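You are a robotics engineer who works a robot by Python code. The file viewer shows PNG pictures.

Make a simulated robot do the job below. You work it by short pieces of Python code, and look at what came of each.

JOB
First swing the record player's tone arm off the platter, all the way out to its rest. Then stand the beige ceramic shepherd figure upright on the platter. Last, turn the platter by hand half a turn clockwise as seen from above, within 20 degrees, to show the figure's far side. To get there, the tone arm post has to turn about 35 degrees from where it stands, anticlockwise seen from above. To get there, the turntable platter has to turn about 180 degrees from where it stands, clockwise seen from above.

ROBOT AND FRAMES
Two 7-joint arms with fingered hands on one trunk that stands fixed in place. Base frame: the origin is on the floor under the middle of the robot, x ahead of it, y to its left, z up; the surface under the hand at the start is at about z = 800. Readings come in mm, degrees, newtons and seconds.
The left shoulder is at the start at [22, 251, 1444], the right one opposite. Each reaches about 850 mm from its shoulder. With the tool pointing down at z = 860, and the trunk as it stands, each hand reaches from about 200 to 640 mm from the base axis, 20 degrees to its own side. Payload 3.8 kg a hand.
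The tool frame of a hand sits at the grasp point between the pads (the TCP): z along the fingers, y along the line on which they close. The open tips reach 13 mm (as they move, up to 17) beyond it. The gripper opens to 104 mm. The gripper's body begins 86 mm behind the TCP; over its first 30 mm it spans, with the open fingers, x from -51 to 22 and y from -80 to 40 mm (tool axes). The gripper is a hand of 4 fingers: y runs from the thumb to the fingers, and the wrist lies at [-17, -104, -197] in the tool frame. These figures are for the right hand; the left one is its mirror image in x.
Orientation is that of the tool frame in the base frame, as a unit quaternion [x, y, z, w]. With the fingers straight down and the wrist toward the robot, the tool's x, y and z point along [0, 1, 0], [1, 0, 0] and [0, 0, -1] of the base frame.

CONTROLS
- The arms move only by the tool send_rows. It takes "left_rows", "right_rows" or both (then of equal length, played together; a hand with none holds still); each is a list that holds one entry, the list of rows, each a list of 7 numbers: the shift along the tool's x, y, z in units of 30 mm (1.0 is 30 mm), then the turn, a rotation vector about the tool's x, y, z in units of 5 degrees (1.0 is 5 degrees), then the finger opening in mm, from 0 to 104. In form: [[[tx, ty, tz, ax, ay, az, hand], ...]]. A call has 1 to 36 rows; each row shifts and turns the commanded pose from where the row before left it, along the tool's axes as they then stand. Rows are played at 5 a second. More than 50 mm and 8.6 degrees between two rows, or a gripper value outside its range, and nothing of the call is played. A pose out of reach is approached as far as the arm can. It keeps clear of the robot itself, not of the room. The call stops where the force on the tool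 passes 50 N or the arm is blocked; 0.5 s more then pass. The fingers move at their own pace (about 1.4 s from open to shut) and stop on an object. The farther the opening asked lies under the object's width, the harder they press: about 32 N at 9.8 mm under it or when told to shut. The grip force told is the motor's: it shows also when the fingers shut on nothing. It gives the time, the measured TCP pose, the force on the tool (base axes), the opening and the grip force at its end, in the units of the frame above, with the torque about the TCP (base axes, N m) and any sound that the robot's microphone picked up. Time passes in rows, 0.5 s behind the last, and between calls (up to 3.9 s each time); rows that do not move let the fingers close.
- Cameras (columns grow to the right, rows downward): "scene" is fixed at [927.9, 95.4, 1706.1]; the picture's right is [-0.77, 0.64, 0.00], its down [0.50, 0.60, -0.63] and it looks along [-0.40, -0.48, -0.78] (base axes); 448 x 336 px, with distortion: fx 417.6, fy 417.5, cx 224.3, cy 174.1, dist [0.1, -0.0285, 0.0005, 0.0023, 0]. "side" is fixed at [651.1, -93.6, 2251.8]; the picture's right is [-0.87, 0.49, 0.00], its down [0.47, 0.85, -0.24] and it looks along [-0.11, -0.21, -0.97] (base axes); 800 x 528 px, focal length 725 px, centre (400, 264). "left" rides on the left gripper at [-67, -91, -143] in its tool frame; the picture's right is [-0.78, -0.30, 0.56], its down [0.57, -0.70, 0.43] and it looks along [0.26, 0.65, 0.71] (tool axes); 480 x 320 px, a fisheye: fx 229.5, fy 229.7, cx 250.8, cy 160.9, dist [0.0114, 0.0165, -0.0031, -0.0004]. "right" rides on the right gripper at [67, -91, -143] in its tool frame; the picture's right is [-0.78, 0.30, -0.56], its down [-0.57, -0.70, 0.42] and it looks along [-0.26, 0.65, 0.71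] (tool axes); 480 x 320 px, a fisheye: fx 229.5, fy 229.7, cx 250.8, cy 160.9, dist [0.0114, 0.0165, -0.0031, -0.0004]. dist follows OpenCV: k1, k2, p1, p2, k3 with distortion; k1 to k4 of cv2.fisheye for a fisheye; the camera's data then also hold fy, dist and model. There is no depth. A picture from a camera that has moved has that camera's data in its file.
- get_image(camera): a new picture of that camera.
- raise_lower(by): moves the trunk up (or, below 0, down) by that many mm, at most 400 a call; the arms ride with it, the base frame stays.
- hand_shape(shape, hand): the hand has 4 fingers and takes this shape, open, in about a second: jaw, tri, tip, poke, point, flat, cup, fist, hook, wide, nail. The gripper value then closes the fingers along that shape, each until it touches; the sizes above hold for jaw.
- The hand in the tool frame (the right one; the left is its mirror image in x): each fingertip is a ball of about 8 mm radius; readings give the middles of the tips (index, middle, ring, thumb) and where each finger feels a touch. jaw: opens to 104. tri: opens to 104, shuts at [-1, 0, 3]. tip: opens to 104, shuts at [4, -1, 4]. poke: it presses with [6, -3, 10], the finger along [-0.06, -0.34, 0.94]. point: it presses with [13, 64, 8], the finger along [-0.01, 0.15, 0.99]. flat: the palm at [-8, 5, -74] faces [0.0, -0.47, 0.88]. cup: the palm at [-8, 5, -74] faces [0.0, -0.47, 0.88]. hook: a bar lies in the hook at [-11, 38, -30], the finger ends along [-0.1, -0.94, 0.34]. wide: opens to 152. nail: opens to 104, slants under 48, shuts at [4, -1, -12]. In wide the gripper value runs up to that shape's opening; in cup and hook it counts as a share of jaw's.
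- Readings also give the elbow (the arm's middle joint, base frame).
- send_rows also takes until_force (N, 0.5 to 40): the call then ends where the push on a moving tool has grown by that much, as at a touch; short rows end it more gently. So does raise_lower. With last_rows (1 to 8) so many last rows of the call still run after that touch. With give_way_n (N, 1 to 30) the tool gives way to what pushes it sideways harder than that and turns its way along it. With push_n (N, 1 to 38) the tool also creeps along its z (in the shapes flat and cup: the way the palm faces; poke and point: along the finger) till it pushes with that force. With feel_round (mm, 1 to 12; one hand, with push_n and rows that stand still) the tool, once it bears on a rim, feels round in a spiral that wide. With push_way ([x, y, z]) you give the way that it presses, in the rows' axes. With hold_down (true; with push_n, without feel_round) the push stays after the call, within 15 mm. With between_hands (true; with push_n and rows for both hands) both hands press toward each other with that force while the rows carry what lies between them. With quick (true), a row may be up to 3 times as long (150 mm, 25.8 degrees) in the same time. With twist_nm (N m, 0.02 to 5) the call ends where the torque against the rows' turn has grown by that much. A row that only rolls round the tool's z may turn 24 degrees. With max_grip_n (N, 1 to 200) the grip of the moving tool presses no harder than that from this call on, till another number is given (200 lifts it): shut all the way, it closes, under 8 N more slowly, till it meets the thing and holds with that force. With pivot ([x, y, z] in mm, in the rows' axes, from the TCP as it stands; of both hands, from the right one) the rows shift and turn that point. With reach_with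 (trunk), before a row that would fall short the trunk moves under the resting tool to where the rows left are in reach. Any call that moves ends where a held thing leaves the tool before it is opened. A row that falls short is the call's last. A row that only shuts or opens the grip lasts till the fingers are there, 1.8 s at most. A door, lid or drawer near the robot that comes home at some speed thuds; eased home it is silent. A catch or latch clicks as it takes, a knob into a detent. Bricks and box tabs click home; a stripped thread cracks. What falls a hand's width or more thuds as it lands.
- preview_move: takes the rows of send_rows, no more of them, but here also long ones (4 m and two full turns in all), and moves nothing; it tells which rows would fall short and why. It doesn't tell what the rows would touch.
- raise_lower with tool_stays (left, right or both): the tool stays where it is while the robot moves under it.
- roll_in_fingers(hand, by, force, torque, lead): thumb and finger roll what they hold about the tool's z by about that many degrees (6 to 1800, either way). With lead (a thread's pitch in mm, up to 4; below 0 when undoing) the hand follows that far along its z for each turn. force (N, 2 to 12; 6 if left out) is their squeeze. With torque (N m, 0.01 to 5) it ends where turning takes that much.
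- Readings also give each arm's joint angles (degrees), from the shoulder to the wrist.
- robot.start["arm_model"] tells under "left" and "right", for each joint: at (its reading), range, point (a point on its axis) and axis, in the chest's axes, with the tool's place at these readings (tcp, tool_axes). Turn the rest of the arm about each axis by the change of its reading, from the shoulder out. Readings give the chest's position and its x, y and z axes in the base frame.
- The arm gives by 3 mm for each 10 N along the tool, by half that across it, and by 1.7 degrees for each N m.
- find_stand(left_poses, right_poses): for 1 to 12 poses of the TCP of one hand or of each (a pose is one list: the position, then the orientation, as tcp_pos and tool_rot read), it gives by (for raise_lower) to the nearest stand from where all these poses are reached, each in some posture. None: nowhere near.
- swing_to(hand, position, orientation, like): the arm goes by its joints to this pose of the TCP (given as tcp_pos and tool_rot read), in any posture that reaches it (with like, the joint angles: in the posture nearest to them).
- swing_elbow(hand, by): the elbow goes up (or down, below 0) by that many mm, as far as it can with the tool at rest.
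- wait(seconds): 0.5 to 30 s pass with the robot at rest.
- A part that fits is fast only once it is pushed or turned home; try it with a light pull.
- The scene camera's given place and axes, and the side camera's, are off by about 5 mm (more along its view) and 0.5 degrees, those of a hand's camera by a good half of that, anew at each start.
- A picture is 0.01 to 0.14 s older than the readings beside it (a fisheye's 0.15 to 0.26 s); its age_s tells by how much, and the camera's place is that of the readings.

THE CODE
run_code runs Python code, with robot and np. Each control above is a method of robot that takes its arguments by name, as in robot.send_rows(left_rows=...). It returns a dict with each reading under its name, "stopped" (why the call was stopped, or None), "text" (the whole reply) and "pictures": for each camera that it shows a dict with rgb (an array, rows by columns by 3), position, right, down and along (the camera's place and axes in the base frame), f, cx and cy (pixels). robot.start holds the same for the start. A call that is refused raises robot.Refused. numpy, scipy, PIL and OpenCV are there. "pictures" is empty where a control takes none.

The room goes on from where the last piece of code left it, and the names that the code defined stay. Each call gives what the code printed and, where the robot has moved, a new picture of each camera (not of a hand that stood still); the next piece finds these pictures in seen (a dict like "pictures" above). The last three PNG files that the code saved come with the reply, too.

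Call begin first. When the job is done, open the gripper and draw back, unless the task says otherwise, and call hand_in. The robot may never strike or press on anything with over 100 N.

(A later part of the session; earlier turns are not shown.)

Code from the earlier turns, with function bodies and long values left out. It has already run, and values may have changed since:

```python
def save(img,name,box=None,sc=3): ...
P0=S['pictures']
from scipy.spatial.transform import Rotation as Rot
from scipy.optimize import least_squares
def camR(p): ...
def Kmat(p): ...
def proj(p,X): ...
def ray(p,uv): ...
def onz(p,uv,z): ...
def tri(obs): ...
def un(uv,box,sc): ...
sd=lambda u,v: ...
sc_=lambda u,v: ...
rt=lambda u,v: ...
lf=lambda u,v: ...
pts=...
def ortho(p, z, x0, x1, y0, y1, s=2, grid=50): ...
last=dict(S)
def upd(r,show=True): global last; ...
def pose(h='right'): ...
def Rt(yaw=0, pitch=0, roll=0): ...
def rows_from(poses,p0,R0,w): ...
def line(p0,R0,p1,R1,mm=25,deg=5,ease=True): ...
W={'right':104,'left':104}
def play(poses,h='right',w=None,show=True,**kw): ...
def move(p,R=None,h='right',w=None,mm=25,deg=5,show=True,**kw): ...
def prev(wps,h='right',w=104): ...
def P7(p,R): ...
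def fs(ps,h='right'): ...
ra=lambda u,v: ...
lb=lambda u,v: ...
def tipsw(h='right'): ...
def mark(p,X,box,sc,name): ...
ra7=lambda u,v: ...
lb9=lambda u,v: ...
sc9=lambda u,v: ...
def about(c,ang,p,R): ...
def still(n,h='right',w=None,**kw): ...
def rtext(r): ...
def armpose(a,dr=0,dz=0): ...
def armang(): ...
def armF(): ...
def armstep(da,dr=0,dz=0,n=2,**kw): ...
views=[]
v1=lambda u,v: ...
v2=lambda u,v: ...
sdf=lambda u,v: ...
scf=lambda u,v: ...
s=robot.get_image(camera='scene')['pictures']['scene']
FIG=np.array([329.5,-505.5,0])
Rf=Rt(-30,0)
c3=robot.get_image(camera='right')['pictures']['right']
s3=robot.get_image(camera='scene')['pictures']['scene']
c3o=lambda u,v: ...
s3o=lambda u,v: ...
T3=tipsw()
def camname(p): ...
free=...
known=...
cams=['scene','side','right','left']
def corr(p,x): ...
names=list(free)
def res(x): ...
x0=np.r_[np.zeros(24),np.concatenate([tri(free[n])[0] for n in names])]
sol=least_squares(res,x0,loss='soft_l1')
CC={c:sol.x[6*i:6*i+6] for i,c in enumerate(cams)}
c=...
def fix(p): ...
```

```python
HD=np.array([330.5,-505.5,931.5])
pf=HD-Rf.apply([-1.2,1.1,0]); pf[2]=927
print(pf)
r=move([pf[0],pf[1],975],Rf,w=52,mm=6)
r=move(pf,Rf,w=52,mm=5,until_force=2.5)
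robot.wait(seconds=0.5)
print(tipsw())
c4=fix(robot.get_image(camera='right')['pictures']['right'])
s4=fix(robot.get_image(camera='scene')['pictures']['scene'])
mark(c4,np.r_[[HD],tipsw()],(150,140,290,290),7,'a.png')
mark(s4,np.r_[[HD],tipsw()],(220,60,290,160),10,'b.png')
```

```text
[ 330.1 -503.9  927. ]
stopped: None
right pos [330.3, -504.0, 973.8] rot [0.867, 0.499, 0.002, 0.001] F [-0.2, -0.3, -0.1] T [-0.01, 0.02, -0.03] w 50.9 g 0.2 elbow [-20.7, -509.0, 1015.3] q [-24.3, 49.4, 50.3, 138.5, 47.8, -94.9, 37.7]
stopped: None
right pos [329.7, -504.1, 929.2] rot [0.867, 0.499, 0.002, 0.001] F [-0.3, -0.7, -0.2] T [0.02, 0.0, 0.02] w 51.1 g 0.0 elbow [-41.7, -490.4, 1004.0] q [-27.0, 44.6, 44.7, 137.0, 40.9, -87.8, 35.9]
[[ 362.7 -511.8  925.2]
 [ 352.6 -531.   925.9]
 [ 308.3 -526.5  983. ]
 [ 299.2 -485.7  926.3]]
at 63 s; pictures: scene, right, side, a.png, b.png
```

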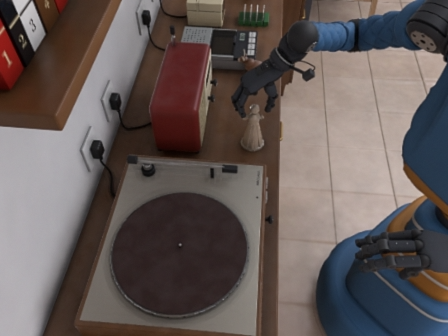

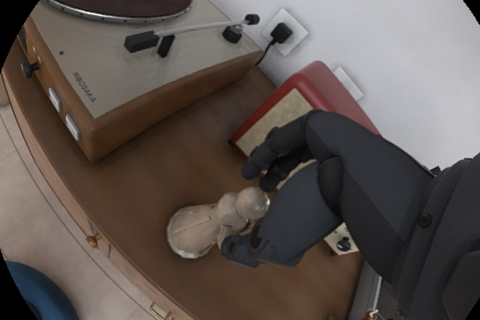

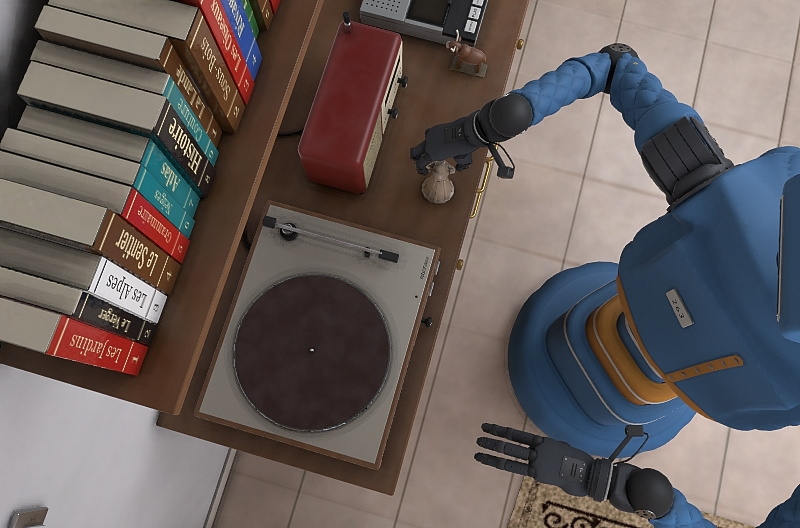

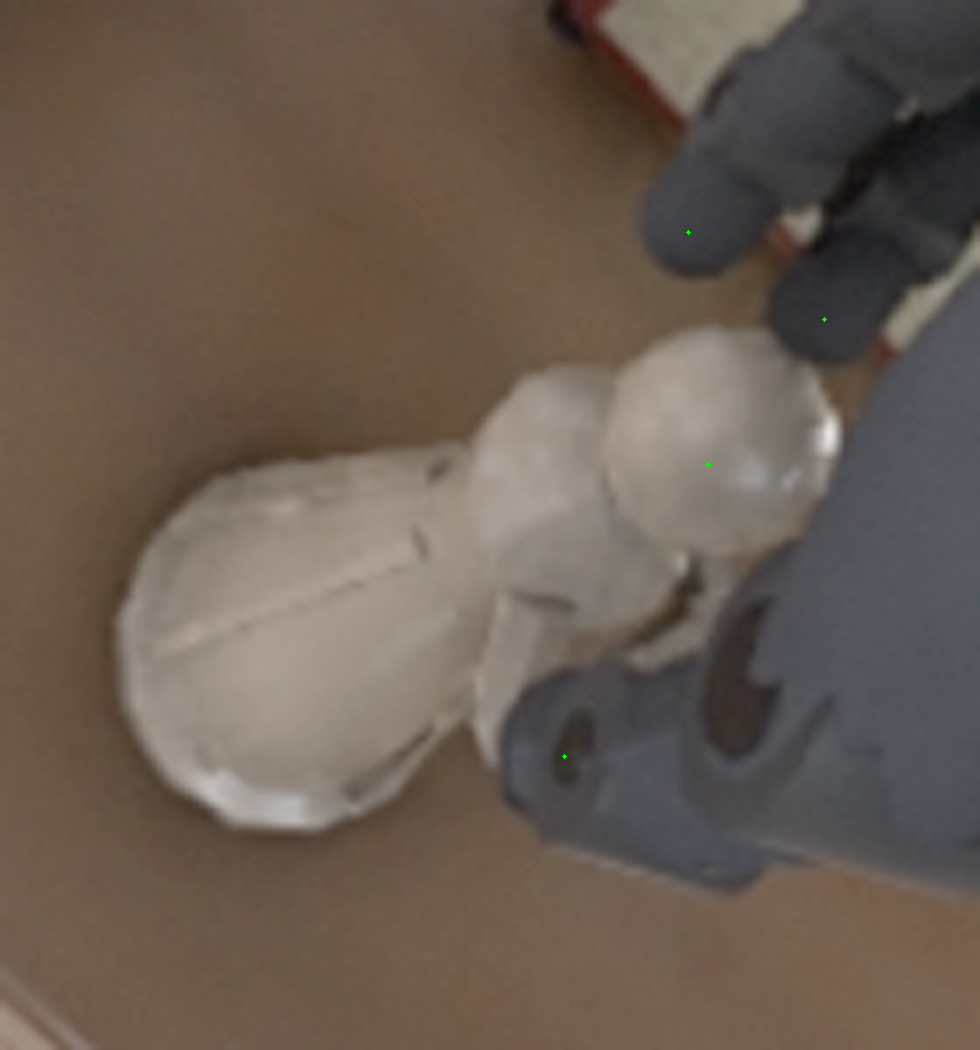

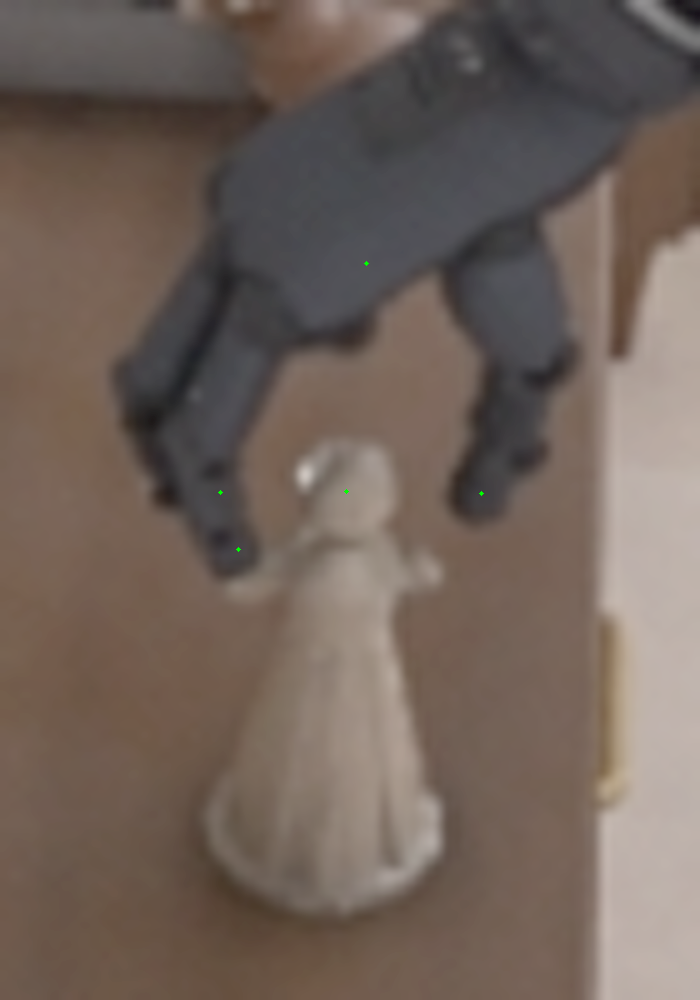

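```python
p,R=pose()
r=move(p+[0.6,-0.3,-1.5],R,w=40,show=False)
r=upd(still(8,w=0,max_grip_n=6),False); rtext(r)
c4=fix(robot.get_image(camera='right')['pictures']['right'])
s4=fix(robot.get_image(camera='scene')['pictures']['scene'])
mark(c4,np.r_[[HD],tipsw()],(150,140,290,290),7,'a.png')
mark(s4,np.r_[[HD],tipsw()],(220,60,290,160),10,'b.png')
```

```text
time_s: 67.2
right_tcp_pos: [330.9, -503.8, 926.3]
right_tool_rot: [0.867, 0.499, 0.002, 0.001]
right_contact_force: [0.4, -0.8, 0.0]
right_mean force: [0.28, -0.03, 0.07]
right_wrist_torque: [0.0, -0.04, 0.03]
right_width: 10.8
right_gripper_force: 6.0
right_shape: tri
right_fingertips: [[8.0, 11.9, 3.9], [-11.3, 10.5, 2.7], [-30.4, -4.5, -62.6], [-0.2, -16.2, 3.6]]
right_touch: [[5.6, 10.4, -1.7], [-6.6, 7.2, 4.5], -, [-0.7, -12.5, -4.8]]
right_joint angles: [-26.9, 44.6, 44.2, 136.9, 40.5, -87.6, 36.0]
right_elbow: [-39.1, -489.8, 997.4]
right joints allow a turn about the tool's z of: [40.0, -220.0]
at 67 s; pictures: scene, right, side, a.png, b.png
```

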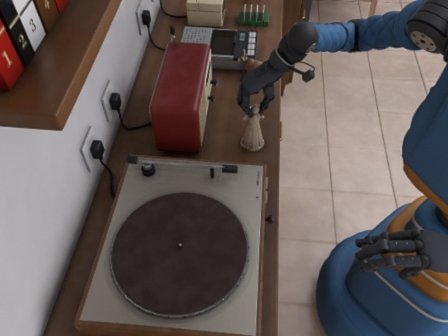

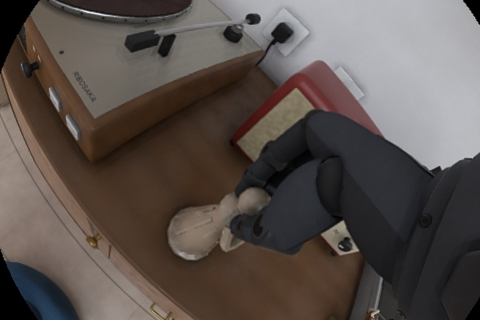

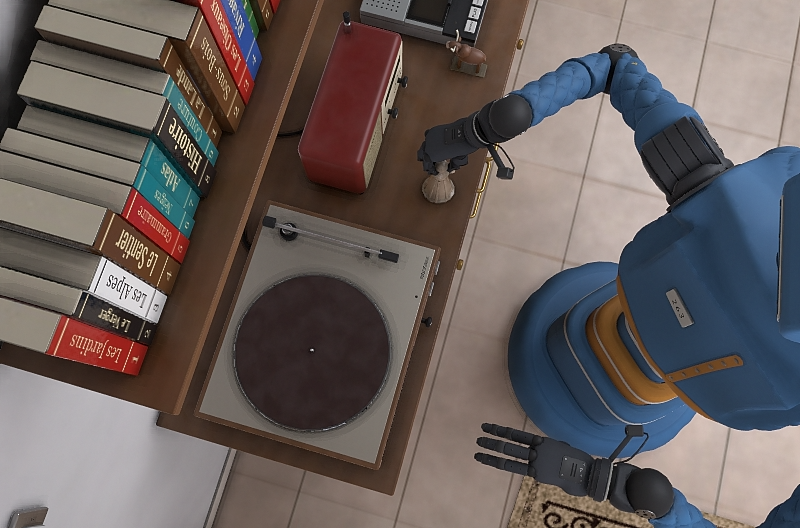

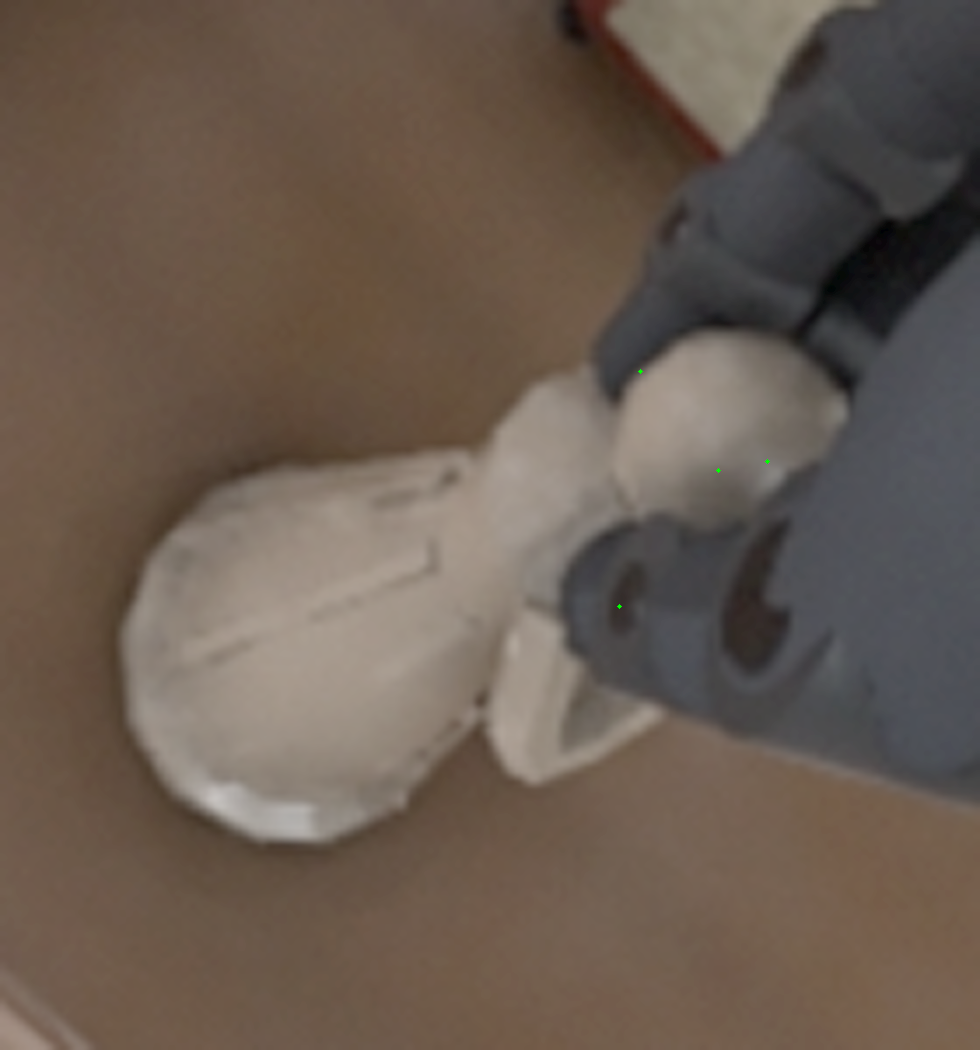

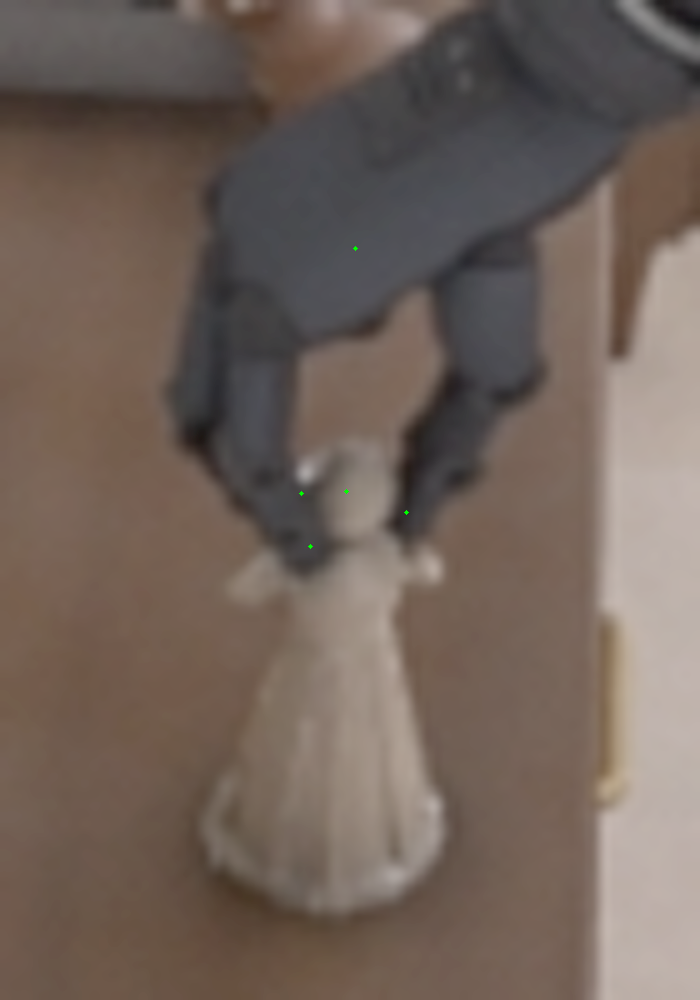

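```python
r=upd(still(3,w=0,max_grip_n=8),False); print(last['right_mean force'],last['right_width'],last['right_touch'] if 'right_touch' in last else '')
pPick,RPick=pose()
r=move(pPick+[0,0,20],RPick,mm=3)
r=upd(robot.wait(seconds=1),False); rtext(r)
c5=fix(robot.get_image(camera='right')['pictures']['right'])
s5=fix(robot.get_image(camera='scene')['pictures']['scene'])
mark(c5,[],(150,140,290,290),7,'a.png')
mark(s5,[],(220,60,290,160),10,'b.png')
```

```text
[-0.23, -0.54, -0.09] 10.2 [[6.2, 9.6, -0.9], [-6.8, 7.6, 8.7], None, [1.3, -12.0, -5.0]]
stopped: None
right pos [331.2, -503.2, 949.3] rot [0.866, 0.5, 0.002, 0.0] F [0.2, -0.7, -2.2] T [-0.05, 0.0, -0.01] w 10.4 g 8.7 elbow [-33.0, -501.9, 1005.5] q [-25.5, 46.6, 46.7, 137.8, 43.6, -91.0, 36.7]
time_s: 70.7
right_tcp_pos: [331.0, -503.3, 948.9]
right_tool_rot: [0.867, 0.499, 0.003, 0.001]
right_contact_force: [-0.6, -0.3, -2.4]
right_mean force: [-0.04, 0.11, -2.26]
right_wrist_torque: [-0.02, -0.02, 0.01]
right_width: 10.0
right_gripper_force: 7.7
right_shape: tri
right_fingertips: [[8.0, 11.9, 3.9], [-10.6, 9.9, 3.8], [-30.0, -3.8, -63.8], [0.0, -16.3, 2.5]]
right_touch: [[6.4, 9.7, -1.5], [-6.8, 6.4, 3.8], -, [0.8, -12.9, -2.8]]
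right_joint angles: [-25.5, 46.6, 46.7, 137.7, 43.5, -91.0, 36.7]
right_elbow: [-33.0, -501.9, 1005.5]
at 71 s; pictures: scene, right, side, a.png, b.png
```

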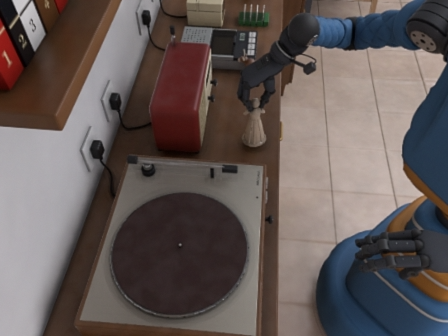

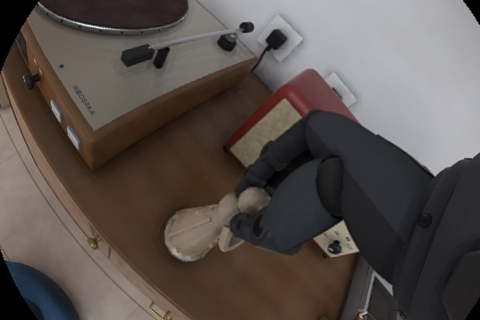

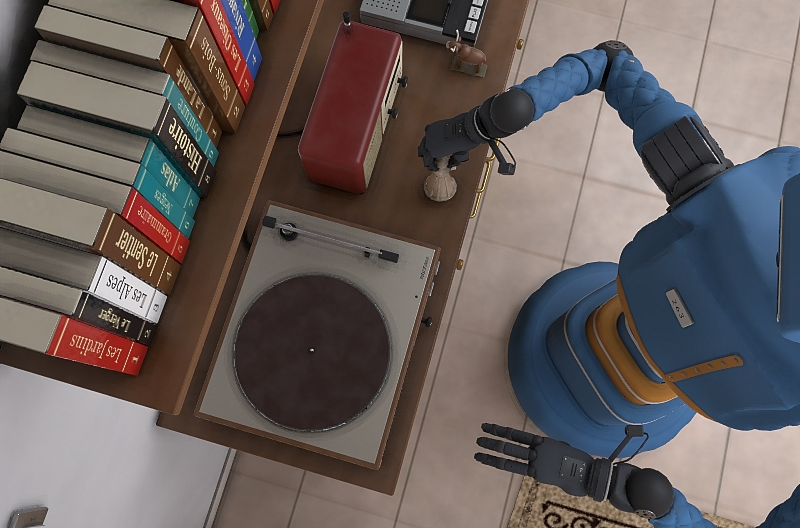

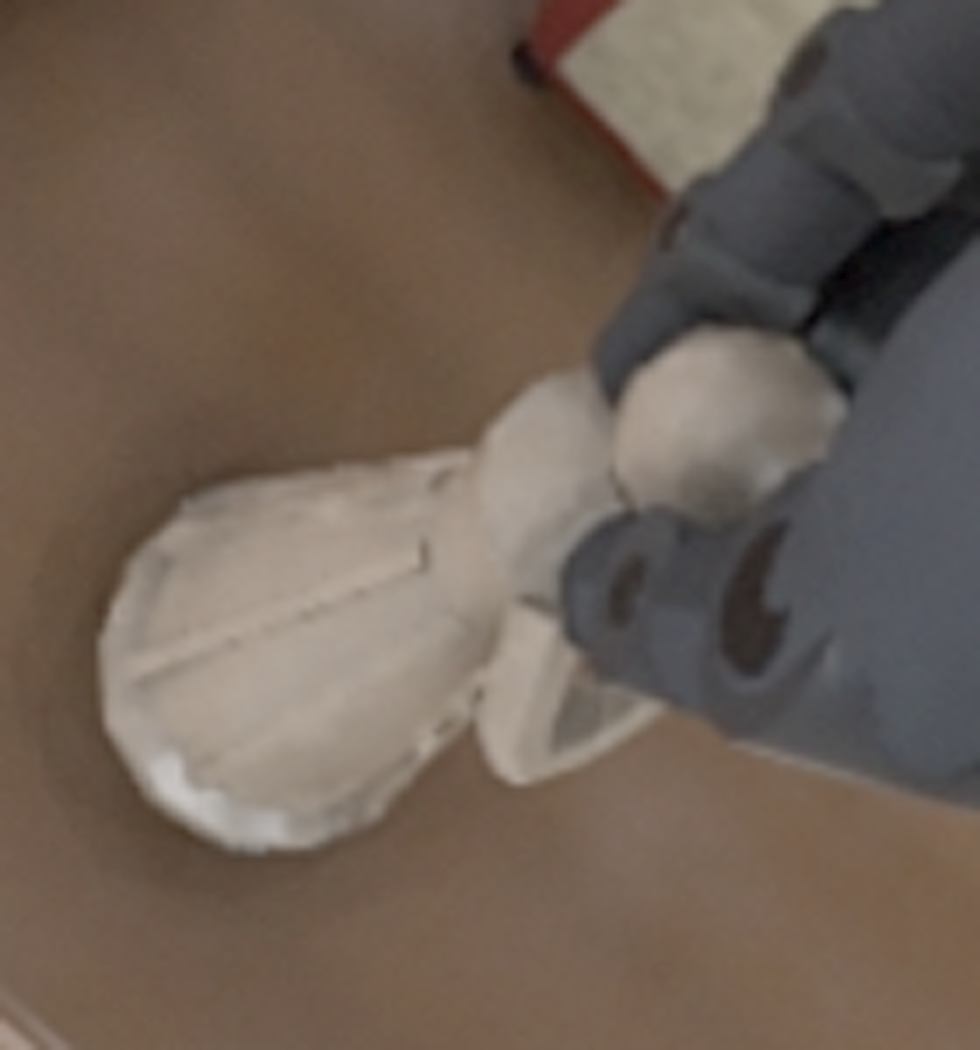

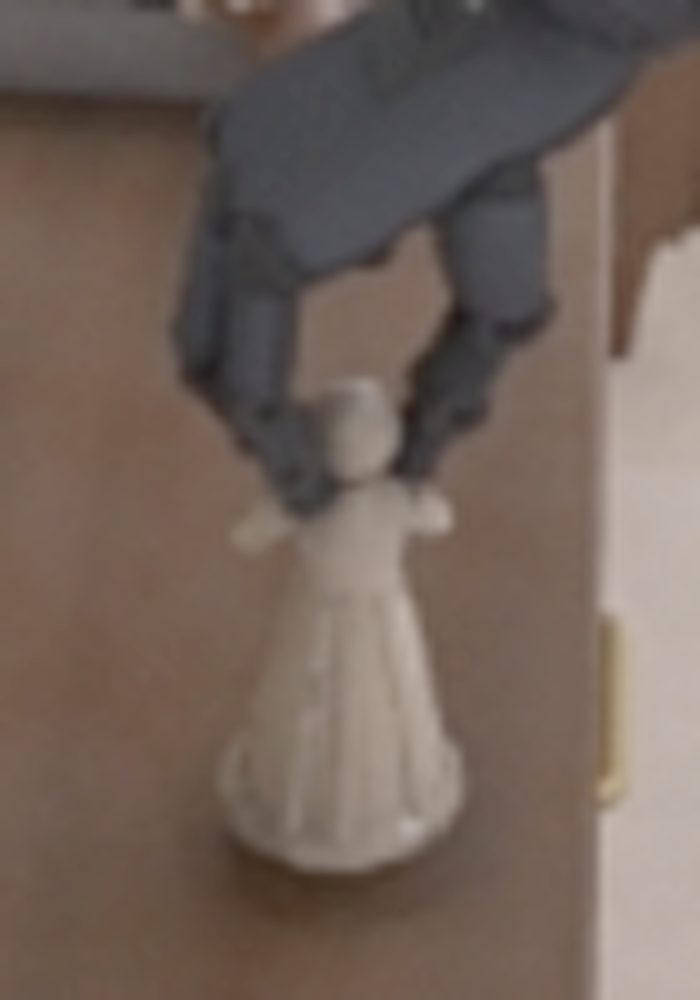

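```python
CEN=np.array([715.,-314.5,0])
wp=[(np.array([340,-500,1030.]),Rt(-30,0)),(np.array([385,-475,1085.]),Rt(-28,0)),(np.array([560,-350,1085.]),Rt(-20,0)),(np.array([656,-305,1065.]),Rt(-15,0))]
r=prev(wp+[(np.array([656,-305,1012.]),Rt(-15,0))],w=0)
if 'every row is in reach' in r['text']:
    for q,Q in wp[:2]:
        r=move(q,Q,mm=9,deg=2)
        if r['stopped']: break
    print(last['right_touch'])
```

```text
every row is in reach
right fingertips at the last pose, as now bent (base frame): [[669.0, -299.0, 1005.0], [663.0, -317.0, 1005.0], [644.0, -332.0, 1073.0], [640.0, -300.0, 1007.0]]
stopped: None
right pos [341.0, -501.8, 1030.1] rot [0.864, 0.503, 0.001, -0.005] F [0.0, -0.1, -1.8] T [0.0, 0.0, 0.01] w 8.6 g 8.3 elbow [13.7, -538.0, 1047.7] q [-18.4, 58.4, 53.3, 136.8, 56.8, -102.2, 41.5]
stopped: None
right pos [385.6, -474.3, 1082.4] rot [0.858, 0.514, 0.001, 0.002] F [0.6, -0.6, -2.2] T [0.01, 0.0, -0.08] w 8.5 g 7.9 elbow [58.8, -568.8, 1127.3] q [-10.7, 75.5, 45.2, 132.4, 64.9, -100.4, 52.9]
[[5.5, 10.5, -1.8], [-5.9, 6.2, 2.4], None, [1.0, -13.3, -4.1]]
at 75 s; pictures: scene, right, side
```

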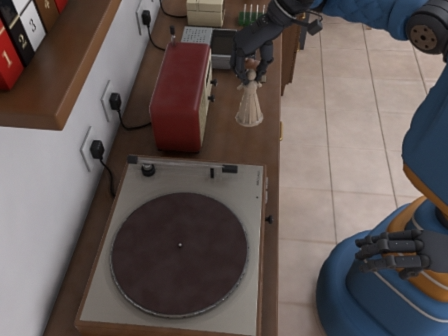

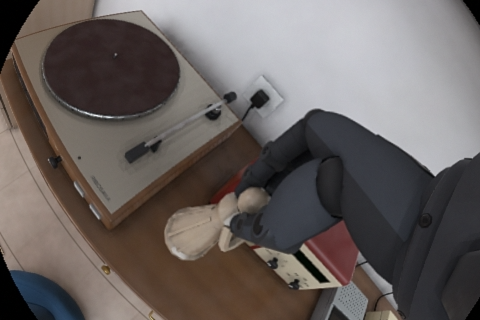

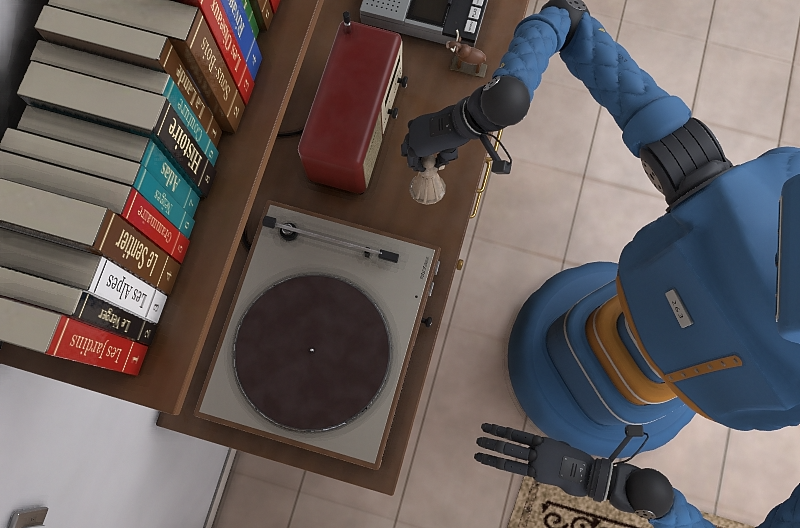

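```python
for q,Q in [(np.array([560,-350,1088.]),Rt(-20,0)),wp[3]]:
    r=move(q,Q,mm=10,deg=2)
    if r['stopped']: break
r=upd(robot.wait(seconds=1),False); rtext(r)
p,R=pose(); AX=[p+[0,0,z] for z in (7,-40,-80,-126)]
c6=fix(robot.get_image(camera='right')['pictures']['right'])
s6=fix(robot.get_image(camera='scene')['pictures']['scene'])
l6=fix(robot.get_image(camera='left')['pictures']['left'])
mark(c6,AX,(130,140,290,290),6,'a.png')
mark(s6,AX,(150,130,250,250),8,'b.png')
mark(l6,AX,(270,40,400,190),7,'c.png')
```

```text
stopped: None
right pos [560.2, -347.5, 1085.6] rot [0.819, 0.573, -0.002, 0.001] F [-0.8, -0.1, -2.5] T [-0.03, 0.01, 0.03] w 8.0 g 7.9 elbow [213.2, -493.8, 1338.3] q [-35.2, 127.4, 41.9, 108.0, 78.5, -62.3, 73.5]
stopped: None
right pos [655.8, -304.7, 1065.3] rot [0.794, 0.608, -0.002, 0.001] F [-0.2, 0.0, -2.0] T [0.0, -0.01, 0.02] w 7.9 g 8.1 elbow [287.4, -429.2, 1330.9] q [-49.4, 142.6, 46.6, 85.1, 85.8, -53.0, 63.7]
time_s: 84.0
right_tcp_pos: [655.7, -304.7, 1065.2]
right_tool_rot: [0.794, 0.608, -0.002, 0.001]
right_contact_force: [0.3, -0.1, -2.1]
right_mean force: [-0.05, 0.02, -2.08]
right_wrist_torque: [-0.02, -0.03, 0.02]
right_width: 7.9
right_gripper_force: 7.9
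right_shape: tri
right_fingertips: [[8.0, 11.9, 3.9], [-10.6, 9.9, 3.8], [-30.0, -3.8, -63.8], [0.4, -15.0, 3.2]]
right_touch: [[6.1, 10.8, -0.5], [-7.0, 7.5, 3.8], -, [1.1, -13.6, -3.1]]
right_joint angles: [-49.4, 142.6, 46.6, 85.2, 85.7, -53.0, 63.7]
right_elbow: [287.7, -429.5, 1333.0]
at 84 s; pictures: scene, right, side, a.png, b.png, c.png
```

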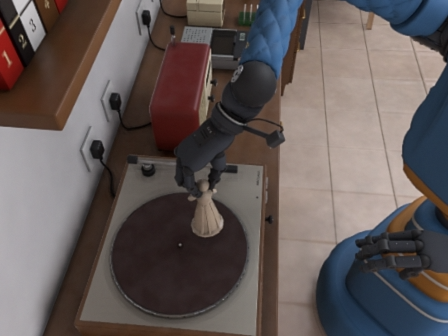

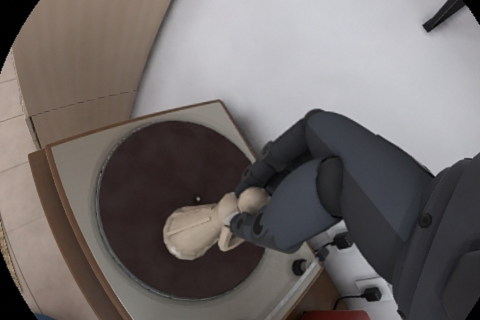

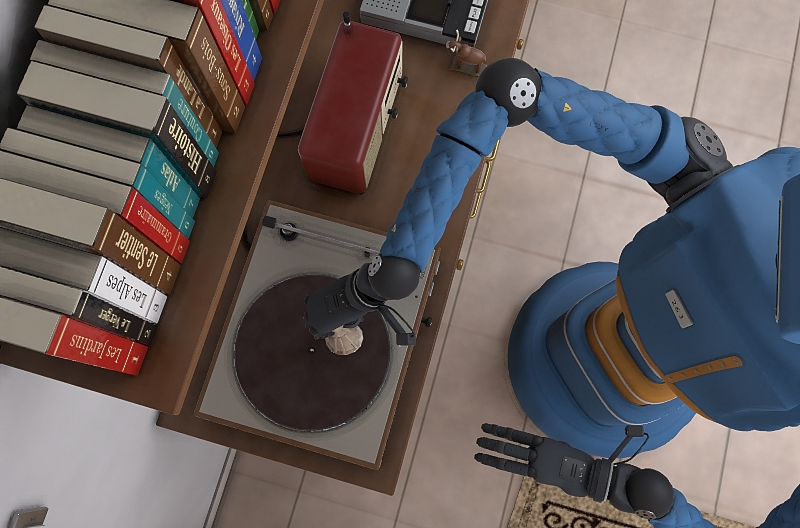

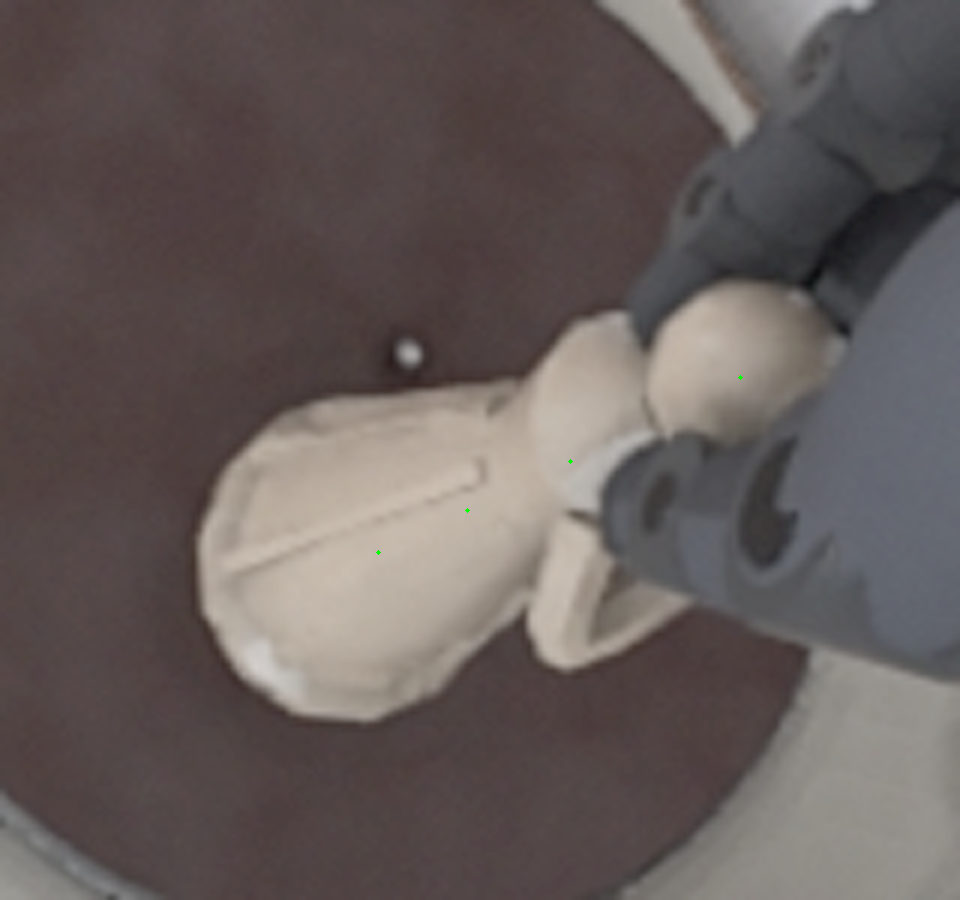

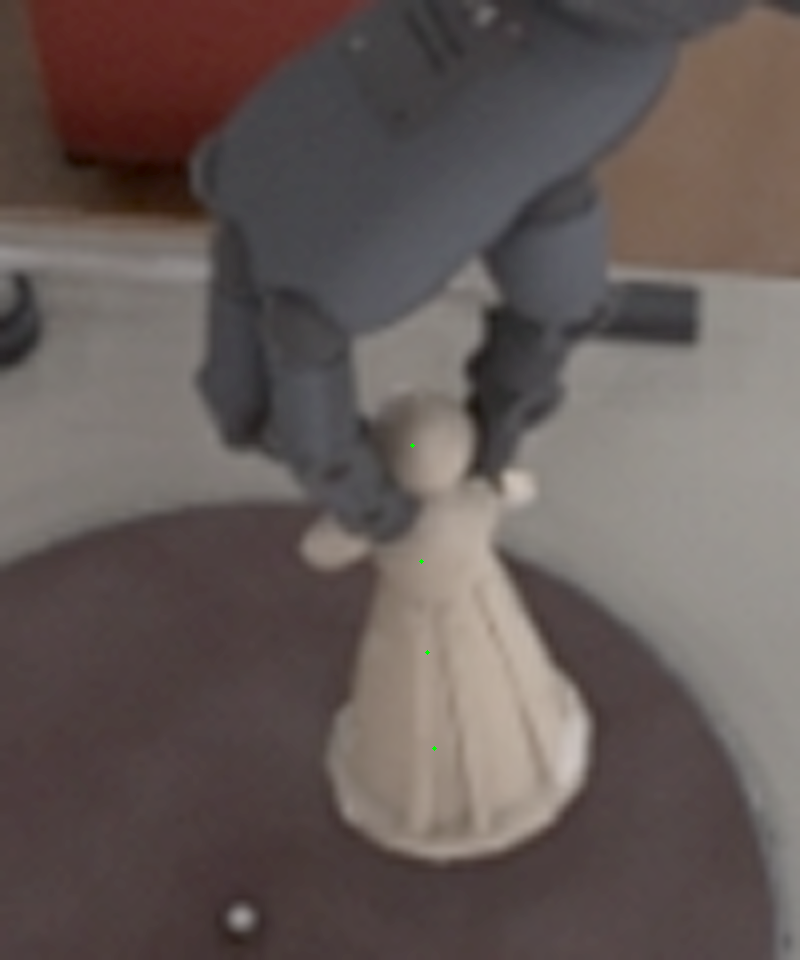

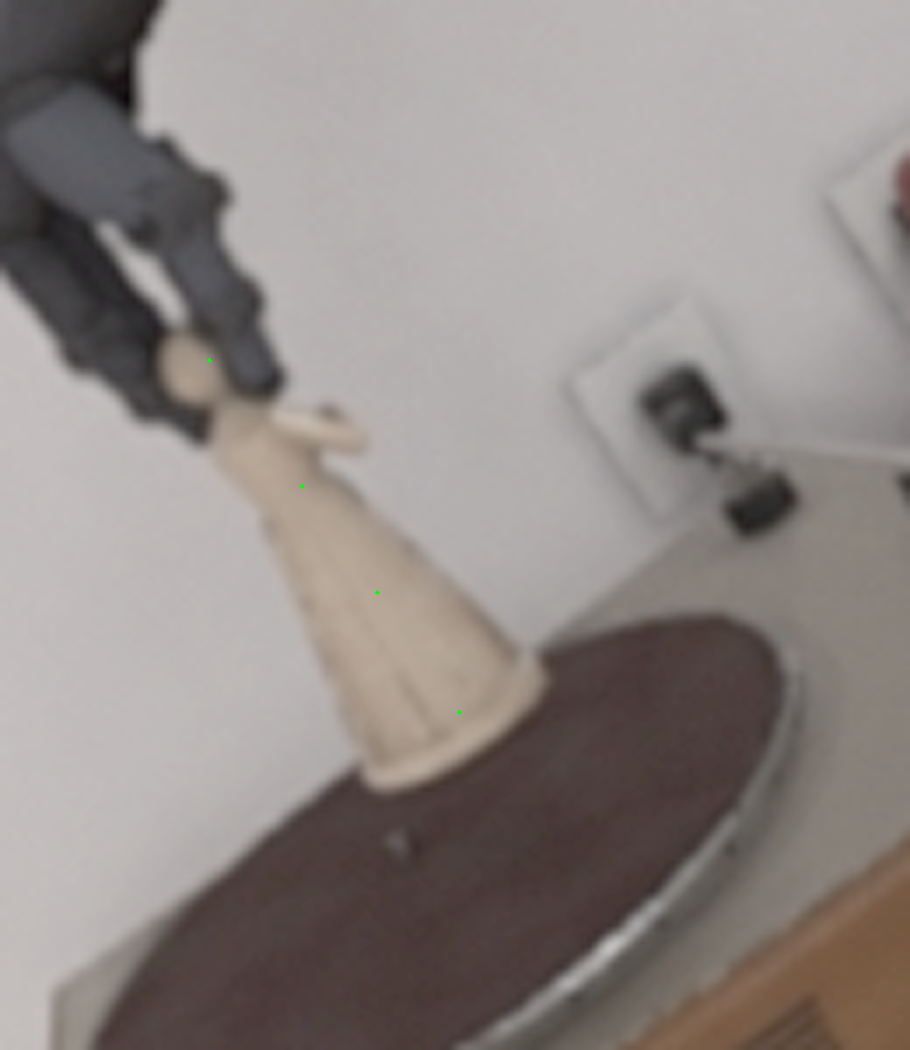

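```python
Rp=Rt(-15,0)
r=move([656,-305,1033],Rp,mm=5,until_force=2)
r=upd(robot.wait(seconds=0.5),False); print(last['right_mean force'])
r=move([656,-305,1010],Rp,mm=1.0,until_force=1.8)
r=upd(robot.wait(seconds=1),False); rtext(r)
p,R=pose(); AX=[p+[0,0,z] for z in (7,-40,-80,-126)]
s6=fix(robot.get_image(camera='scene')['pictures']['scene'])
l6=fix(robot.get_image(camera='left')['pictures']['left'])
mark(s6,AX,(150,140,250,260),8,'b.png')
mark(l6,AX,(270,40,400,190),7,'c.png')
```

```text
stopped: None
right pos [655.1, -306.4, 1033.6] rot [0.792, 0.611, 0.002, -0.002] F [0.9, 0.7, -1.8] T [0.01, -0.01, -0.01] w 7.9 g 7.6 elbow [291.9, -432.5, 1318.9] q [-52.0, 142.2, 45.1, 86.3, 82.3, -49.5, 66.9]
[-0.07, -0.25, -2.52]
stopped: stopped in row 16 (right hand): the force on the tool changed by as much as was asked; the commanded pose now lies on the row's line, as far along as the tool got
right pos [656.6, -305.3, 1021.1] rot [0.792, 0.611, 0.001, -0.001] F [-0.1, -0.3, -1.7] T [-0.03, -0.03, -0.01] w 8.4 g 7.8 elbow [297.9, -430.3, 1314.9] q [-53.2, 142.6, 44.6, 86.2, 81.1, -48.4, 68.2]
time_s: 91.0
right_tcp_pos: [656.6, -305.2, 1021.2]
right_tool_rot: [0.792, 0.611, 0.001, -0.001]
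right_contact_force: [-0.8, -0.5, -1.8]
right_mean force: [-0.07, -0.12, -1.72]
right_wrist_torque: [-0.03, 0.0, 0.01]
right_width: 8.4
right_gripper_force: 8.3
right_shape: tri
right_fingertips: [[8.0, 11.9, 3.9], [-10.6, 9.9, 3.8], [-30.0, -3.8, -63.8], [0.4, -15.0, 3.2]]
right_touch: [[7.1, 10.0, -0.4], [-6.7, 6.9, 7.5], -, [1.2, -12.1, -1.8]]
right_joint angles: [-53.2, 142.6, 44.6, 86.2, 81.1, -48.4, 68.2]
right_elbow: [297.9, -430.3, 1314.9]
at 91 s; pictures: scene, right, side, b.png, c.png
```

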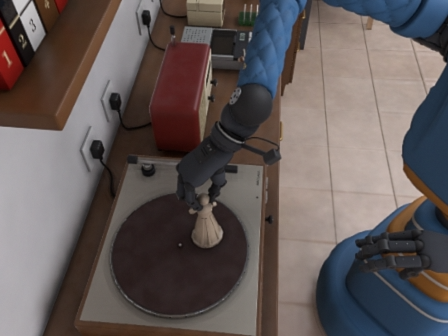

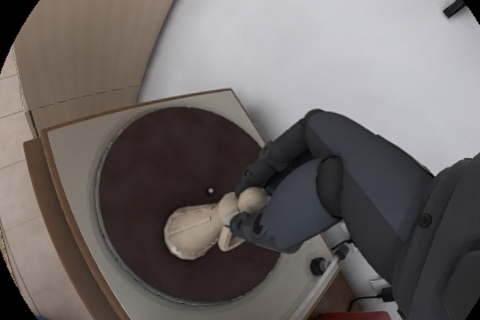

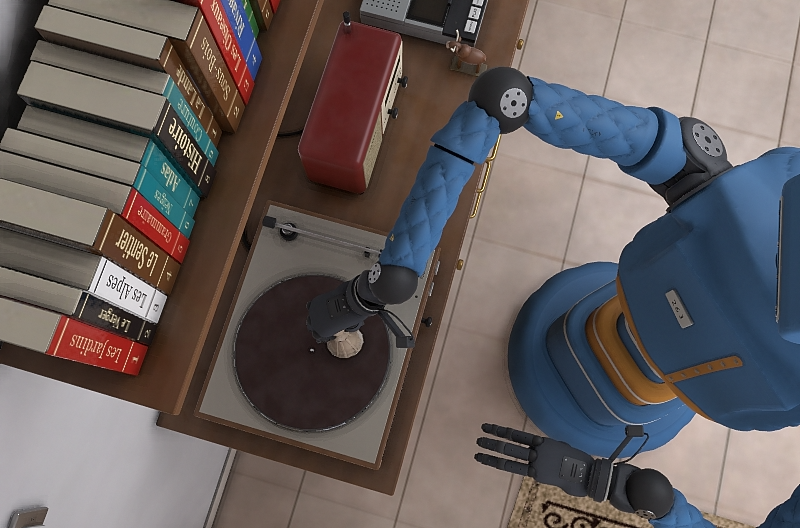

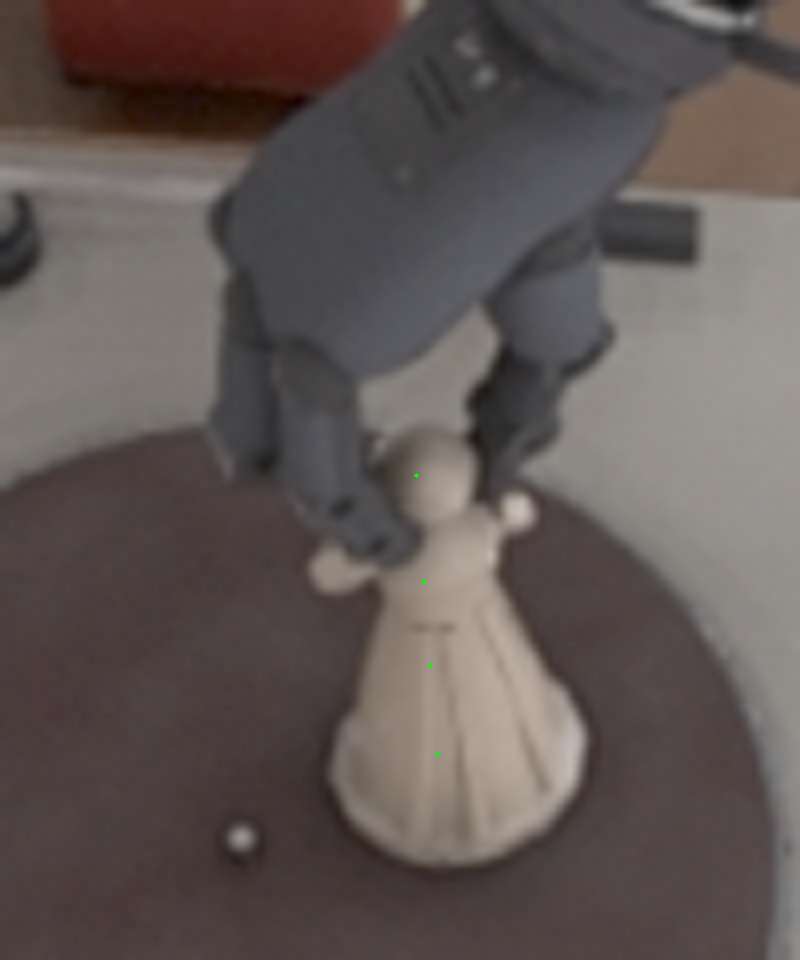

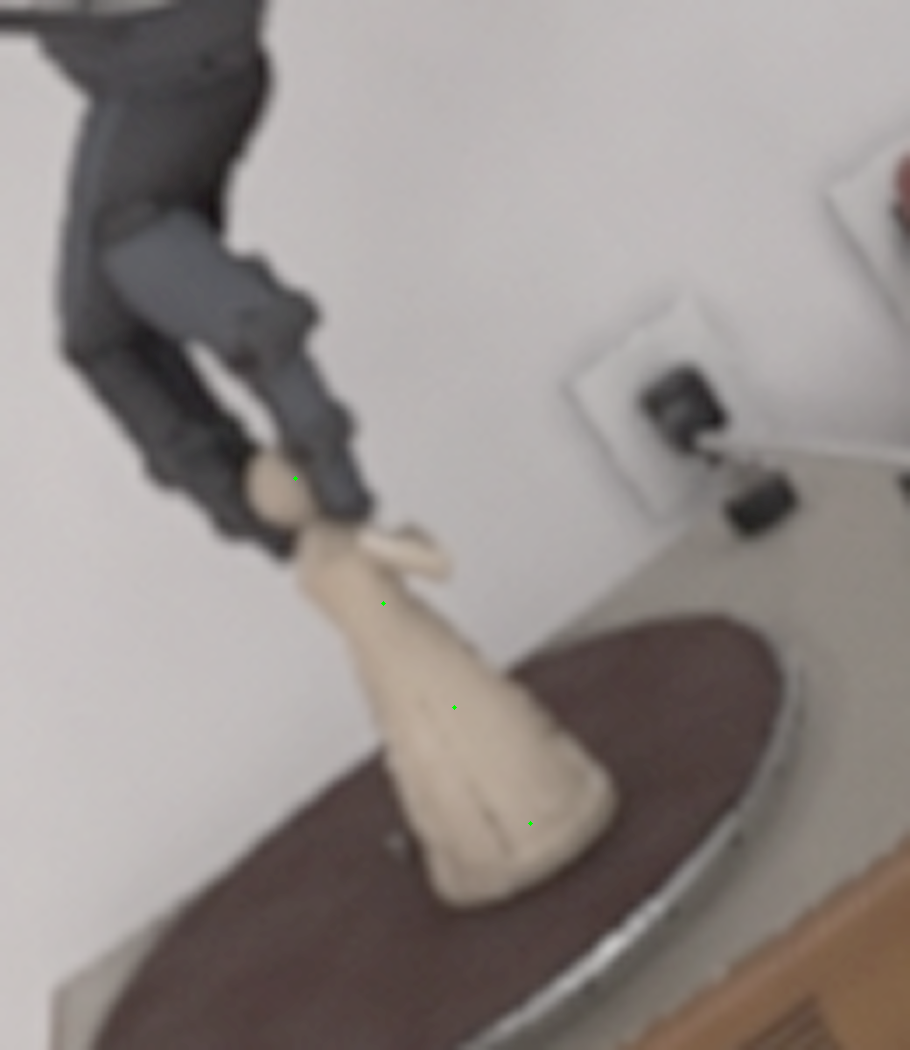

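```python
for i in range(8):
    upd(robot.send_rows(right_rows=[[[0,0,0.6/30,0,0,0,0]]]),False)
    upd(robot.wait(seconds=0.8),False); print(last['right_tcp_pos'],last['right_mean force'],last['right_width'])
    if last['right_mean force'][2]>-0.2: break
l6=fix(robot.get_image(camera='left')['pictures']['left'])
mark(l6,AX,(270,40,400,190),7,'c.png')
```

```text
[657.1, -306.4, 1021.4] [0.14, 0.2, 0.31] 8.5
at 93 s; pictures: scene, side, c.png
```

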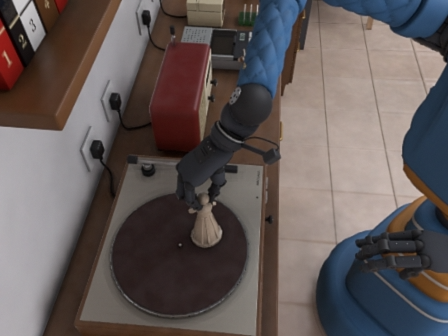

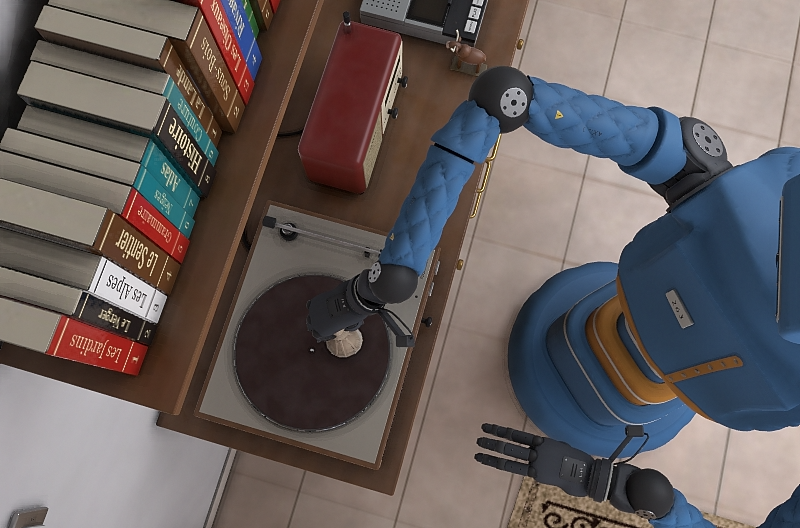

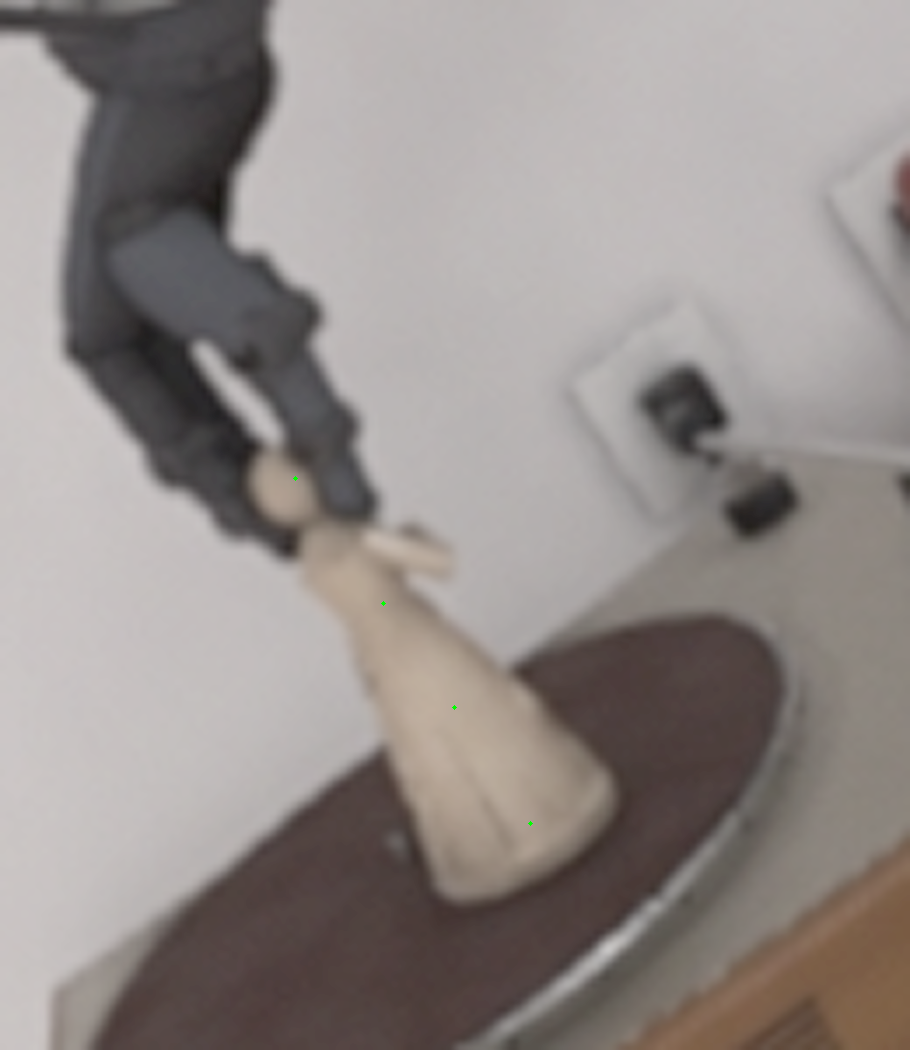

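```python
r=upd(robot.send_rows(right_rows=[[[0,0,0,0,0,0,w] for w in (10,14,18,23,30,38,46,54,62,62)]]),False); W['right']=62; rtext(r)
c7=fix(robot.get_image(camera='right')['pictures']['right'])
l7=fix(robot.get_image(camera='left')['pictures']['left'])
mark(c7,AX,(130,140,290,290),6,'a.png')
mark(l7,AX,(270,40,400,190),7,'c.png')
```

```text
time_s: 97.4
right_tcp_pos: [657.0, -306.4, 1021.2]
right_tool_rot: [0.791, 0.611, 0.002, -0.003]
right_contact_force: [0.1, -0.4, 0.2]
right_mean force: [0.09, 0.05, -0.06]
right_wrist_torque: [-0.03, 0.02, 0.01]
right_width: 61.7
right_gripper_force: 0.0
right_shape: tri
right_fingertips: [[9.8, 38.1, 4.3], [-10.4, 38.8, 4.2], [-29.7, -6.2, -54.2], [0.0, -39.1, 2.7]]
right_joint angles: [-53.2, 142.4, 44.5, 86.3, 81.1, -48.2, 68.1]
right_elbow: [295.2, -430.8, 1311.8]
right joints allow a turn about the tool's z of: [30.0, -80.0]
at 97 s; pictures: scene, right, side, a.png, c.png
```

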